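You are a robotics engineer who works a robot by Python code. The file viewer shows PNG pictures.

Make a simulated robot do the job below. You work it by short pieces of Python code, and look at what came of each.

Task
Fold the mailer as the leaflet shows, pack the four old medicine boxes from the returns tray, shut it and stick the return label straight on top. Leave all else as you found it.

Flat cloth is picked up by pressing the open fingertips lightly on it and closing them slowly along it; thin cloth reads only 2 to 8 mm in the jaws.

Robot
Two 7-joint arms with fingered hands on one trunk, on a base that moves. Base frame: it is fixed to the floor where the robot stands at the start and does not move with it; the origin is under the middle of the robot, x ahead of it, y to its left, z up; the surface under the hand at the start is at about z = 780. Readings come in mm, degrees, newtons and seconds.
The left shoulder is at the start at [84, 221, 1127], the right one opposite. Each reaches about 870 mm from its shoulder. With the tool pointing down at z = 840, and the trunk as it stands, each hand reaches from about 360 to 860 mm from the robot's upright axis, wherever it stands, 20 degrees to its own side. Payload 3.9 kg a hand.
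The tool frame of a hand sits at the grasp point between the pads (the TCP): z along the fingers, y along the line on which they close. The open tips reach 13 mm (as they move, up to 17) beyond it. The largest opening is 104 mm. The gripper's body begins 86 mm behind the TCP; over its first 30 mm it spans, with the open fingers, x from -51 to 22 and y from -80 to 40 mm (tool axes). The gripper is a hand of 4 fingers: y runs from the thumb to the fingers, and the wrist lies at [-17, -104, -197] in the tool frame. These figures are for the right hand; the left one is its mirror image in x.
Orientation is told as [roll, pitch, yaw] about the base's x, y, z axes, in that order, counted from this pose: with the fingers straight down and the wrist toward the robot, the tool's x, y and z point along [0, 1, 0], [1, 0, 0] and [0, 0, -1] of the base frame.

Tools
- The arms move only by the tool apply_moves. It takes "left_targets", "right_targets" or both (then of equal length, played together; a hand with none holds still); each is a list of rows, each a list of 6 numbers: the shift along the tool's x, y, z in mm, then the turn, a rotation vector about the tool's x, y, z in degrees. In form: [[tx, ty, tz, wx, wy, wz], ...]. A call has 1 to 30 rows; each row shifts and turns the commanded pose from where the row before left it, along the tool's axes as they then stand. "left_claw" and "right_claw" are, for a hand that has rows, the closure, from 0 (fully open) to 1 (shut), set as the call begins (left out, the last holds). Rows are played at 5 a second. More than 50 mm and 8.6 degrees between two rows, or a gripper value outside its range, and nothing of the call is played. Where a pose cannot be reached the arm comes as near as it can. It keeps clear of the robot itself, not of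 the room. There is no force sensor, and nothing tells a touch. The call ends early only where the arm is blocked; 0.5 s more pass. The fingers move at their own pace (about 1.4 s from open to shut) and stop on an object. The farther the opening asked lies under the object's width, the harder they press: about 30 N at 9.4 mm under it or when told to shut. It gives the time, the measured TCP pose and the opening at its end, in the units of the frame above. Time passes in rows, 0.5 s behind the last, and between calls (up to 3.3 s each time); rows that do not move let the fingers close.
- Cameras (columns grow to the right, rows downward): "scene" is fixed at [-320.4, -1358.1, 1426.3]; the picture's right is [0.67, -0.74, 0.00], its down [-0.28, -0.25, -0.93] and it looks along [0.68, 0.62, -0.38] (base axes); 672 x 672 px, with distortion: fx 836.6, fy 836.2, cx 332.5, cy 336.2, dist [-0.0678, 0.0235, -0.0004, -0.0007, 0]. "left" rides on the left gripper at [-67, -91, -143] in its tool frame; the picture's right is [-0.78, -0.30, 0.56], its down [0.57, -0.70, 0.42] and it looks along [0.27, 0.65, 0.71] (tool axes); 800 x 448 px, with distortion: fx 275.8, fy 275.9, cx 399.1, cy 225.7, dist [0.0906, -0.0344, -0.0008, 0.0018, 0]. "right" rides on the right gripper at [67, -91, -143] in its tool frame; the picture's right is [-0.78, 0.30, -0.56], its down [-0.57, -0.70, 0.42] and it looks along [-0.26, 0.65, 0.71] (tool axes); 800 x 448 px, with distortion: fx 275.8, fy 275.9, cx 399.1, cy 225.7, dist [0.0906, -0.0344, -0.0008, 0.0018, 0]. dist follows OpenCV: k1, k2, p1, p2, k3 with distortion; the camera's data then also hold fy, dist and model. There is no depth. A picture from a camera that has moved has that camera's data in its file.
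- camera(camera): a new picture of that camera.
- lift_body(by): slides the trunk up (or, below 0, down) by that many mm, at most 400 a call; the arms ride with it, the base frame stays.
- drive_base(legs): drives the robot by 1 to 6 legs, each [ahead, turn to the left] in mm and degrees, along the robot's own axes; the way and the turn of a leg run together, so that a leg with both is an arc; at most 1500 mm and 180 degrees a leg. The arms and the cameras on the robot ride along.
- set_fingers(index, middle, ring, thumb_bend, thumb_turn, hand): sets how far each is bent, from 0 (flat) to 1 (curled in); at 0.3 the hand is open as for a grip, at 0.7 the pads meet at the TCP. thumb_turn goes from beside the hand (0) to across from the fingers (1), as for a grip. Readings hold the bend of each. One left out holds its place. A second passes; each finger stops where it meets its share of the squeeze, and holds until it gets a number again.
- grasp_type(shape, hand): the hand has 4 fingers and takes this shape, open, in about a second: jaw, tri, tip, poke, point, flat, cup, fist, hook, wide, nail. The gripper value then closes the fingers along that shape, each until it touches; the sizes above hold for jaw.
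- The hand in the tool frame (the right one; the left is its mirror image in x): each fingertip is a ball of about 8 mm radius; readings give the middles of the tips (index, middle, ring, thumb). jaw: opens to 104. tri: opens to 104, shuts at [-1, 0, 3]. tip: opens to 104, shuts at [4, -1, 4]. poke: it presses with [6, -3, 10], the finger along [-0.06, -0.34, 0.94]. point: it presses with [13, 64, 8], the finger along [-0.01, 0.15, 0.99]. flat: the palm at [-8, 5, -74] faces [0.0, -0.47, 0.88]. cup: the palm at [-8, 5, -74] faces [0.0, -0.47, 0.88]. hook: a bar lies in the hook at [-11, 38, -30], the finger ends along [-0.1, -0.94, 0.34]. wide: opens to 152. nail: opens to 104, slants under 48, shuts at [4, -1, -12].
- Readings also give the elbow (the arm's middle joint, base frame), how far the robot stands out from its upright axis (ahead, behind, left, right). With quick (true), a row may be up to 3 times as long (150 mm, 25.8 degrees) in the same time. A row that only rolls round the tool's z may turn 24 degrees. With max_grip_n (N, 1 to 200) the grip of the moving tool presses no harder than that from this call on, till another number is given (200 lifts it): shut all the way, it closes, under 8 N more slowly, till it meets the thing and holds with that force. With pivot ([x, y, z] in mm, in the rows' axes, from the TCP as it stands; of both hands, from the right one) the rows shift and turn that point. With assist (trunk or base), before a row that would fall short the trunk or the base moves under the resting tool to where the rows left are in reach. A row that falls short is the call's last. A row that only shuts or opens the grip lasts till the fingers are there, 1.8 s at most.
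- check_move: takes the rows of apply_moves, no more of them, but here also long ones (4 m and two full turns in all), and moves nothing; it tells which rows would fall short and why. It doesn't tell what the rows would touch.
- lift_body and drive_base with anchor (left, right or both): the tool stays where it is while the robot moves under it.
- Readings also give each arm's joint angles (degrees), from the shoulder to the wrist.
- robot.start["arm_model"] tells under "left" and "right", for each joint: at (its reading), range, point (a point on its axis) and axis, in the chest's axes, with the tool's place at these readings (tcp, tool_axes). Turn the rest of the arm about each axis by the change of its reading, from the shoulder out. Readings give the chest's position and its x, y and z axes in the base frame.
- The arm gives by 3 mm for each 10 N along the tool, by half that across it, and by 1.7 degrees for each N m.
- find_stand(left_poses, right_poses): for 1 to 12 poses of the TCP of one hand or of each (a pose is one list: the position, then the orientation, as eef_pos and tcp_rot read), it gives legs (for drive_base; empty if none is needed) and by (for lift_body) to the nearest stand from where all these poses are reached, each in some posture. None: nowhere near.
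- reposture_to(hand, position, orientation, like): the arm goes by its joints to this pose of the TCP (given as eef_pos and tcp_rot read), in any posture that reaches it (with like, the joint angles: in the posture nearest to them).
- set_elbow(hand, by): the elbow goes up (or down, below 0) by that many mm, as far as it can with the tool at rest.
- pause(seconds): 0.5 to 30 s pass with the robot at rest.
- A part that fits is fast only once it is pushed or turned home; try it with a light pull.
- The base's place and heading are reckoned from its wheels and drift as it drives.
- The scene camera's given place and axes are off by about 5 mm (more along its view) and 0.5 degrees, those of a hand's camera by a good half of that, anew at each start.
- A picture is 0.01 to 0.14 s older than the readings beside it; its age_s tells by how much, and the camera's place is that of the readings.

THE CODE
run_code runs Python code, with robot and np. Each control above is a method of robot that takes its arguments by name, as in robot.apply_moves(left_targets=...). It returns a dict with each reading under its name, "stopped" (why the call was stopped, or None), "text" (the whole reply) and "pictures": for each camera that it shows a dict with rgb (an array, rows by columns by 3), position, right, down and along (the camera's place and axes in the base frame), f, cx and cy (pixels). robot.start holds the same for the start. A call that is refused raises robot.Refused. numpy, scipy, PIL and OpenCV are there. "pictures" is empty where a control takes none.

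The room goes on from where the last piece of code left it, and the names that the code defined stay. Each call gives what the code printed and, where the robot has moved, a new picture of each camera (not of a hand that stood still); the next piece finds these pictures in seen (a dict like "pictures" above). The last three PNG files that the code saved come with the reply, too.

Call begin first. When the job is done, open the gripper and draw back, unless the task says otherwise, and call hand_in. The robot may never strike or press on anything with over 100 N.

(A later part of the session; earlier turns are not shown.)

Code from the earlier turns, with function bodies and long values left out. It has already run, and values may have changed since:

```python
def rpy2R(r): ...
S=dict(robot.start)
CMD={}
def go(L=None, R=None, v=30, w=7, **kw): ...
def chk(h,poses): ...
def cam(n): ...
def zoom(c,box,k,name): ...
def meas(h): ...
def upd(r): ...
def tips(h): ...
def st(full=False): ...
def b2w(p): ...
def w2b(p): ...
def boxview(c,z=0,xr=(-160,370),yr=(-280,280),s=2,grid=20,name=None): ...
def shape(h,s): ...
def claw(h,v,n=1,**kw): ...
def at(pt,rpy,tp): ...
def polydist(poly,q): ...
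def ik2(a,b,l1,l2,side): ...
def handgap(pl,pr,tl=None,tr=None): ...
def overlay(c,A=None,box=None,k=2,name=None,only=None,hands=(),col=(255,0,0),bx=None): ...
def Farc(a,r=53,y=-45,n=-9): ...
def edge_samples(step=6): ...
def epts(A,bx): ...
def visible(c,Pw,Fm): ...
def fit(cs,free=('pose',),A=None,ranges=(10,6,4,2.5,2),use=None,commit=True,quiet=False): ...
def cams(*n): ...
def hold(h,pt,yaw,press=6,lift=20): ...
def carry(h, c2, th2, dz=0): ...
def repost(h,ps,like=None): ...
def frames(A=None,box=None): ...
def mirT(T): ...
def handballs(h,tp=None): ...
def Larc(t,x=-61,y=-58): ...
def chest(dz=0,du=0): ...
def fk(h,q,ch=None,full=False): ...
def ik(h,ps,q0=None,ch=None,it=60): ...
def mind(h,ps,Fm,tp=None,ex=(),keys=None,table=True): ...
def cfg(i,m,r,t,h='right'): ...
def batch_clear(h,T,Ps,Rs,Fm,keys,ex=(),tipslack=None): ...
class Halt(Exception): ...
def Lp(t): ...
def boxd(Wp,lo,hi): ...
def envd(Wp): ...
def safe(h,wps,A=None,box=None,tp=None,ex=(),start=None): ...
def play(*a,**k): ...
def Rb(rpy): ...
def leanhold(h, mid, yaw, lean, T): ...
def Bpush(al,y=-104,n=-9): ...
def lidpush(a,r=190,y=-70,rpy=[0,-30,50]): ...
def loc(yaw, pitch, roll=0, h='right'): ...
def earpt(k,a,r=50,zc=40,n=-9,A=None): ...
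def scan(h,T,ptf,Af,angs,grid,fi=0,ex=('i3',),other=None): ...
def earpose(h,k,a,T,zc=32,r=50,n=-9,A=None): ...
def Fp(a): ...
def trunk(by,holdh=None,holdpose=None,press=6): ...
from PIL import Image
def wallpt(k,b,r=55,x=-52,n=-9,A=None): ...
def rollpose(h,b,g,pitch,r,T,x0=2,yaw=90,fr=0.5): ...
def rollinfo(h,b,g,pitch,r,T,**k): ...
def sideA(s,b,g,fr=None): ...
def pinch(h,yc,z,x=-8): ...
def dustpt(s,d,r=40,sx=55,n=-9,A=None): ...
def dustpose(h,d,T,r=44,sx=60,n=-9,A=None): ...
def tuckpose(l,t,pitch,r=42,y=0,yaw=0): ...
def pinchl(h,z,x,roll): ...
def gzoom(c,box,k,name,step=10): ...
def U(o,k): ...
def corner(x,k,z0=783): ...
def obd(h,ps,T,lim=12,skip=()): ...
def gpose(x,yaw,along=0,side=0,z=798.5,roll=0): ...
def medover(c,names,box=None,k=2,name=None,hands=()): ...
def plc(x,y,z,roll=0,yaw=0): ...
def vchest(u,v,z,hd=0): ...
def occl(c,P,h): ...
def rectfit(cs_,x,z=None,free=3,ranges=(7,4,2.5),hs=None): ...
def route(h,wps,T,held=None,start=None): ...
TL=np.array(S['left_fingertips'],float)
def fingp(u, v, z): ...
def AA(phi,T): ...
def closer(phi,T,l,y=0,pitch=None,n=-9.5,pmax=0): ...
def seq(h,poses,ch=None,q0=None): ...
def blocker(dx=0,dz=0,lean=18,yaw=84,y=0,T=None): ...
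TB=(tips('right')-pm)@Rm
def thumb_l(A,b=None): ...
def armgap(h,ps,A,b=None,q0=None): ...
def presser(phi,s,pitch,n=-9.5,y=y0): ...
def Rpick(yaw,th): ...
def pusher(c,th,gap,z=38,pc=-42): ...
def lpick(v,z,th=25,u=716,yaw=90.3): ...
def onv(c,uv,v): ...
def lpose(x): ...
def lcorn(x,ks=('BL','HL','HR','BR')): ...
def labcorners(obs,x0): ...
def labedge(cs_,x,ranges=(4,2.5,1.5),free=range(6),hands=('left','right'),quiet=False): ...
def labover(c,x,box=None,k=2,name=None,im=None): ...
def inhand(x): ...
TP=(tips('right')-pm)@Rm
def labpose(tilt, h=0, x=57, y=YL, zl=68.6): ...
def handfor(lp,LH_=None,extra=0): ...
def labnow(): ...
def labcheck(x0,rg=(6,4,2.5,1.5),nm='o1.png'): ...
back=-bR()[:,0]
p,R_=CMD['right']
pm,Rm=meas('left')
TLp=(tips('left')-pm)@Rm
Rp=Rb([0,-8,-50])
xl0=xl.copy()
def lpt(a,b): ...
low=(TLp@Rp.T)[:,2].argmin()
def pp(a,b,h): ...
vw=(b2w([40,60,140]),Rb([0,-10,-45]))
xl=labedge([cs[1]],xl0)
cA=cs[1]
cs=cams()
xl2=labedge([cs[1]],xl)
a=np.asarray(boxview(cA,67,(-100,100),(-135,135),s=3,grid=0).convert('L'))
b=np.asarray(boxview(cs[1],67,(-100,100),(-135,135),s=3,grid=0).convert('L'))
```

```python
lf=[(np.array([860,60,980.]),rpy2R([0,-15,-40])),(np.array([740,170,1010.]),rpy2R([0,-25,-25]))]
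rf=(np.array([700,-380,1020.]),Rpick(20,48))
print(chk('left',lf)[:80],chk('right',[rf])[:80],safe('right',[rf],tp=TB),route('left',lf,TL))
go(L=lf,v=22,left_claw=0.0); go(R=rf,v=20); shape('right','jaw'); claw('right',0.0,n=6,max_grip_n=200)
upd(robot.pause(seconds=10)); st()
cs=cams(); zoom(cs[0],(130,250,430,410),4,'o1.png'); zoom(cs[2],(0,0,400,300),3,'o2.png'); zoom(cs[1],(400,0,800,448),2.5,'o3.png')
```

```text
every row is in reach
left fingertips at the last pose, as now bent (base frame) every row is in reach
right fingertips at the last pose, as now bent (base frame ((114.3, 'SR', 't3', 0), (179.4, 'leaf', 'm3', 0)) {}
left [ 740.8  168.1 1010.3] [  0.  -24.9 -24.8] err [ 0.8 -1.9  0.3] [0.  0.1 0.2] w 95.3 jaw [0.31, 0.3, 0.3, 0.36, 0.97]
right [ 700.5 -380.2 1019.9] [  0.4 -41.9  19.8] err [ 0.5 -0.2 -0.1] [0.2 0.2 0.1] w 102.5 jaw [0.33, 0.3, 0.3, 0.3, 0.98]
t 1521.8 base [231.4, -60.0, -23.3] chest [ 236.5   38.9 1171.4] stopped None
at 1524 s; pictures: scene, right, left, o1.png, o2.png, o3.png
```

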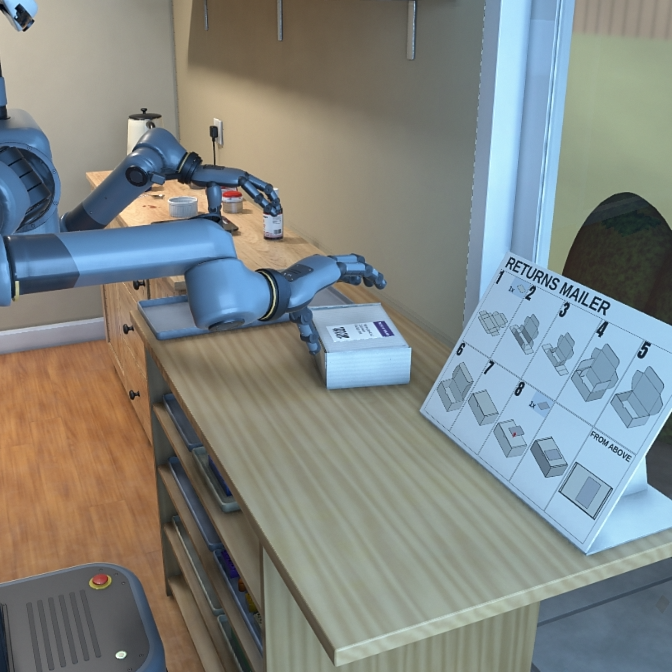

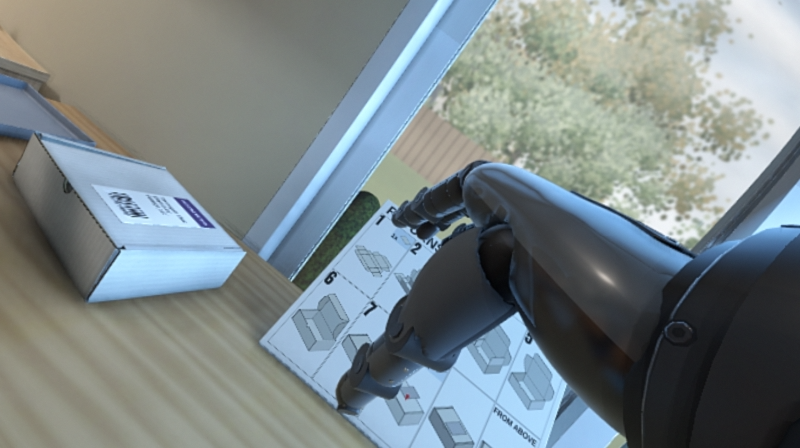

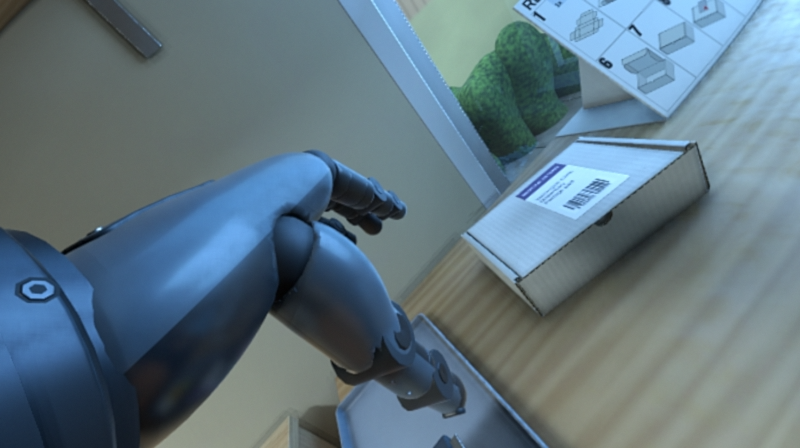

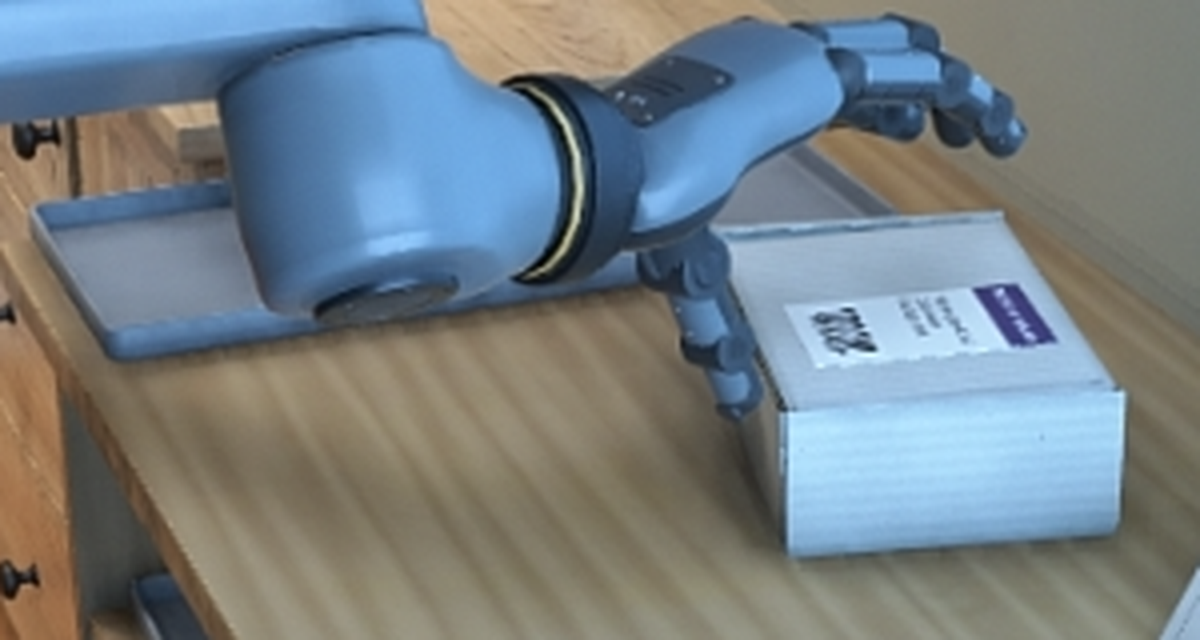

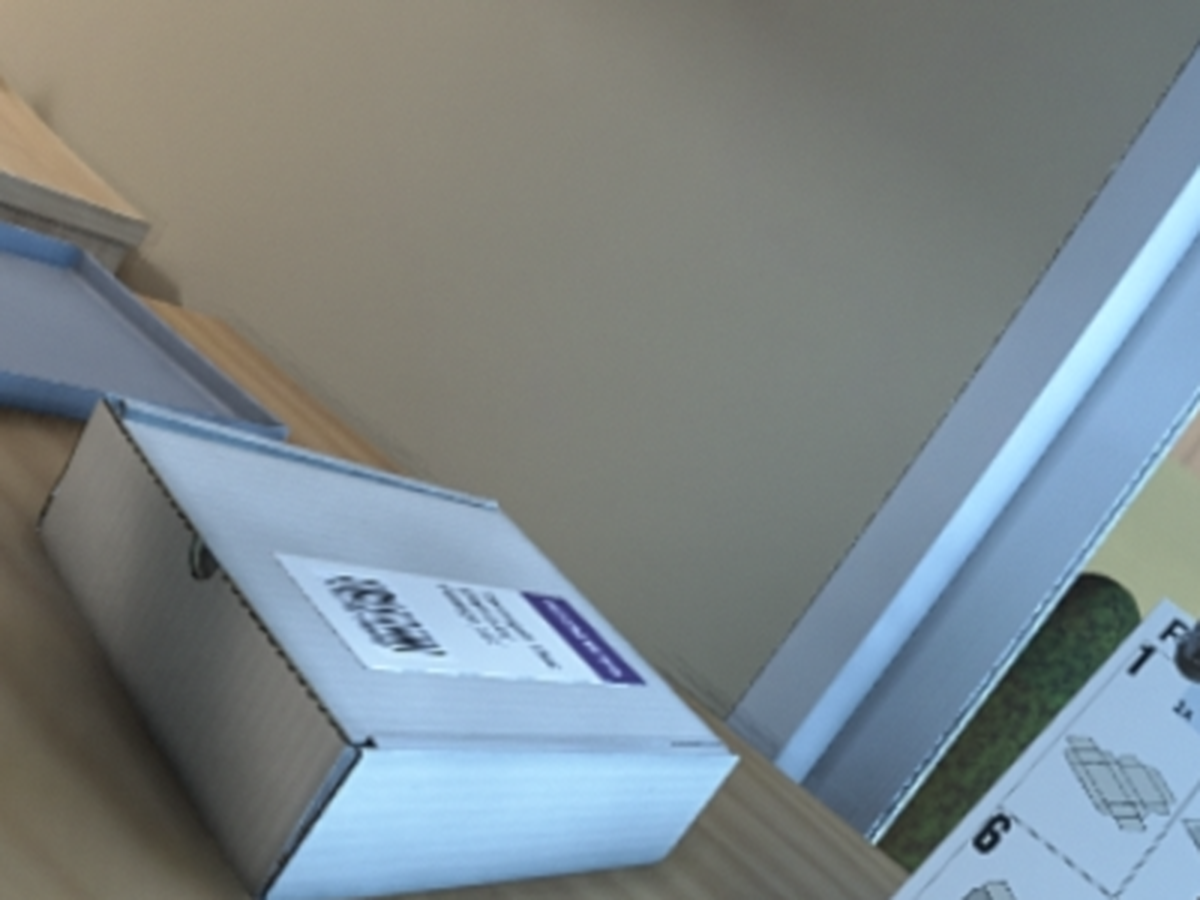

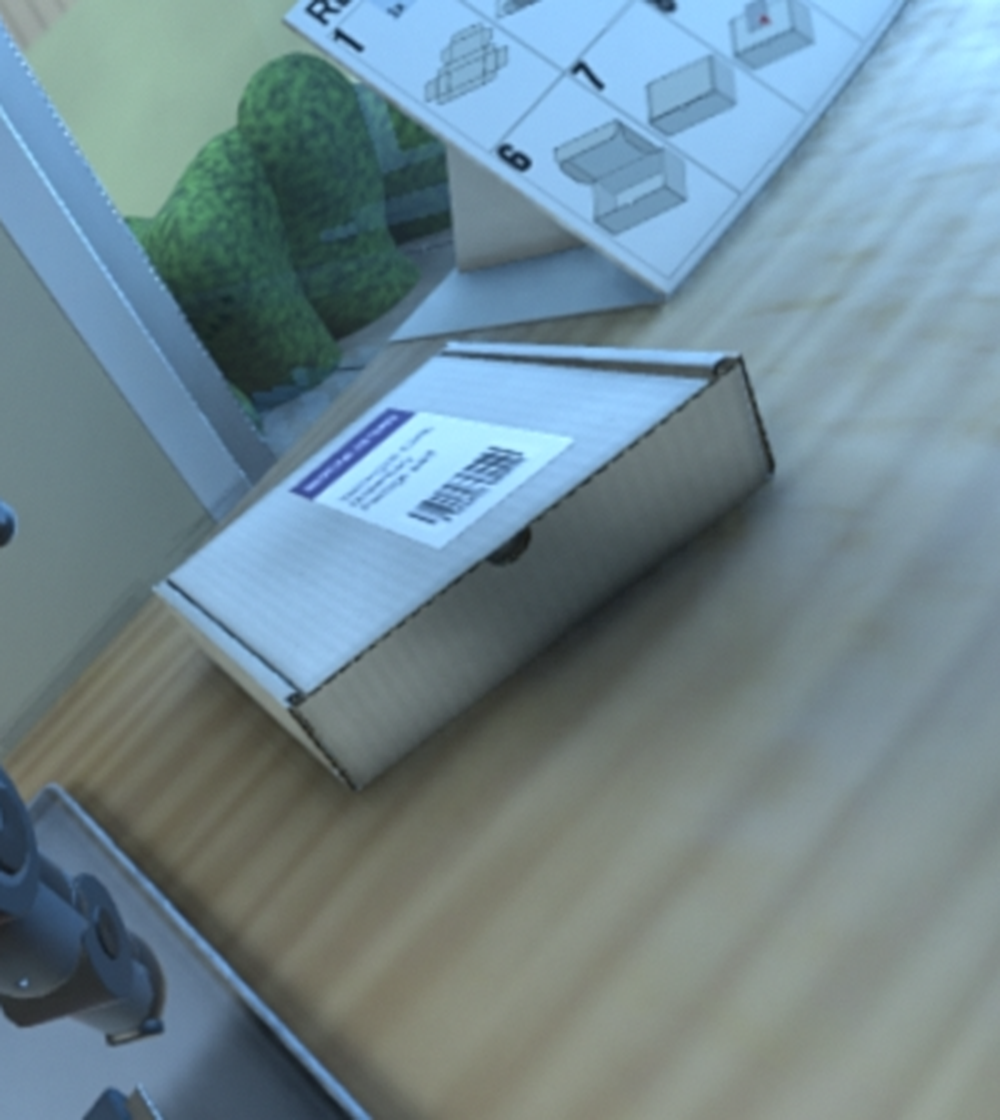

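```python
go(R=(np.array([640,-380,1110.]),Rpick(20,55)),v=20)
c=cam('scene'); s0=robot.start['pictures']['scene']['rgb']
Image.fromarray(np.hstack([s0,c['rgb']])).save('o1.png')
```

```text
at 1529 s; pictures: scene, right, o1.png
```

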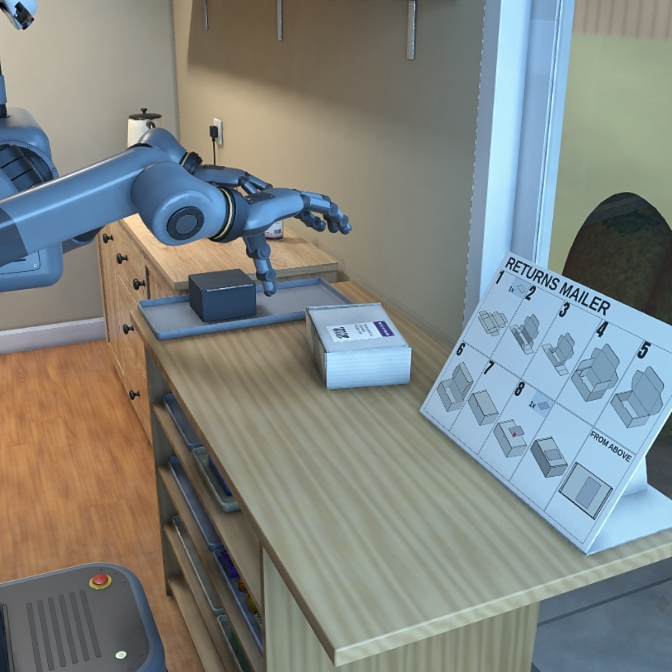

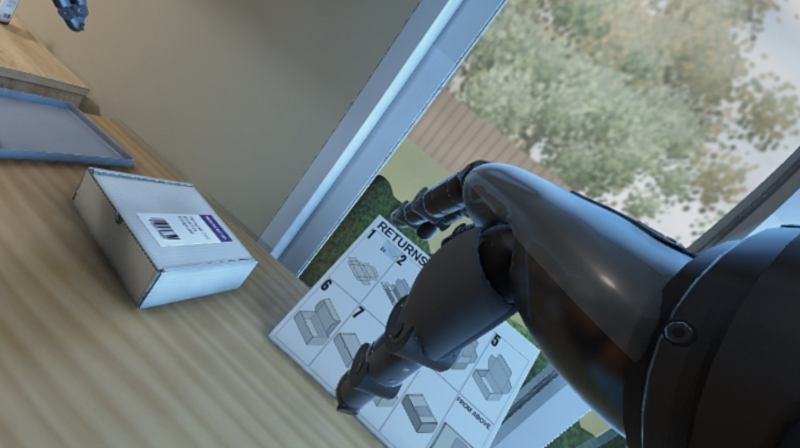

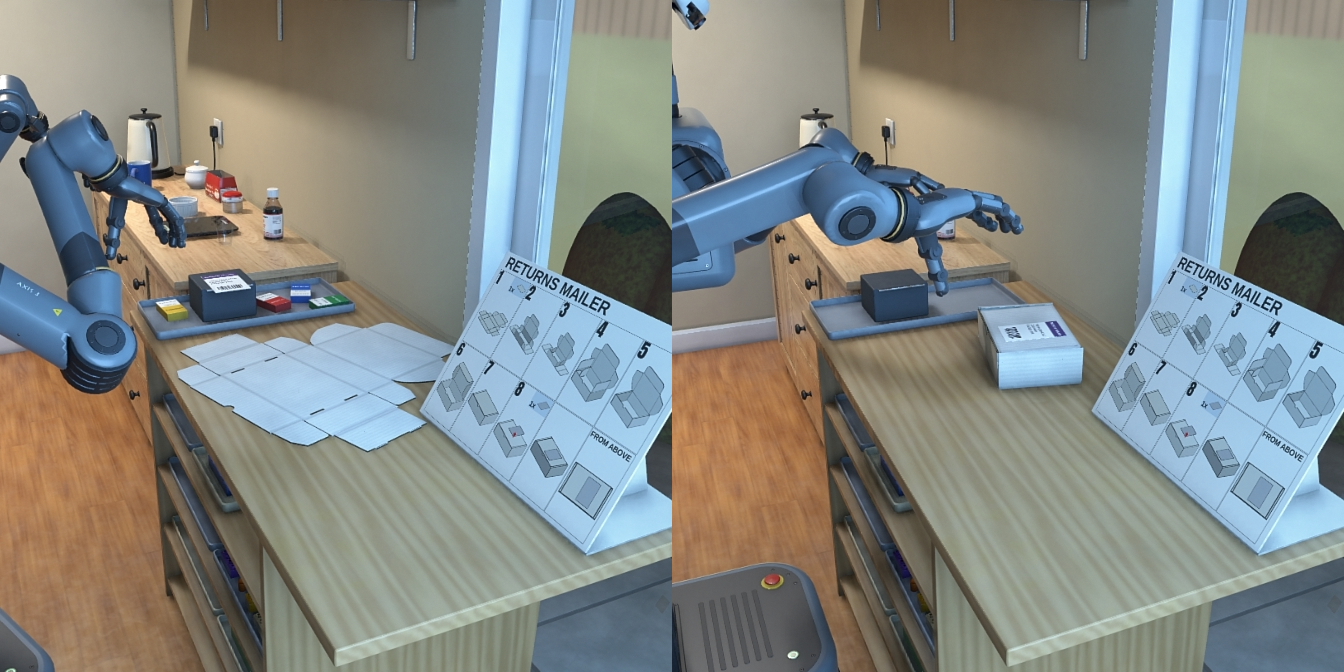

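Request:
hand_in()

```text
Handed in.
```

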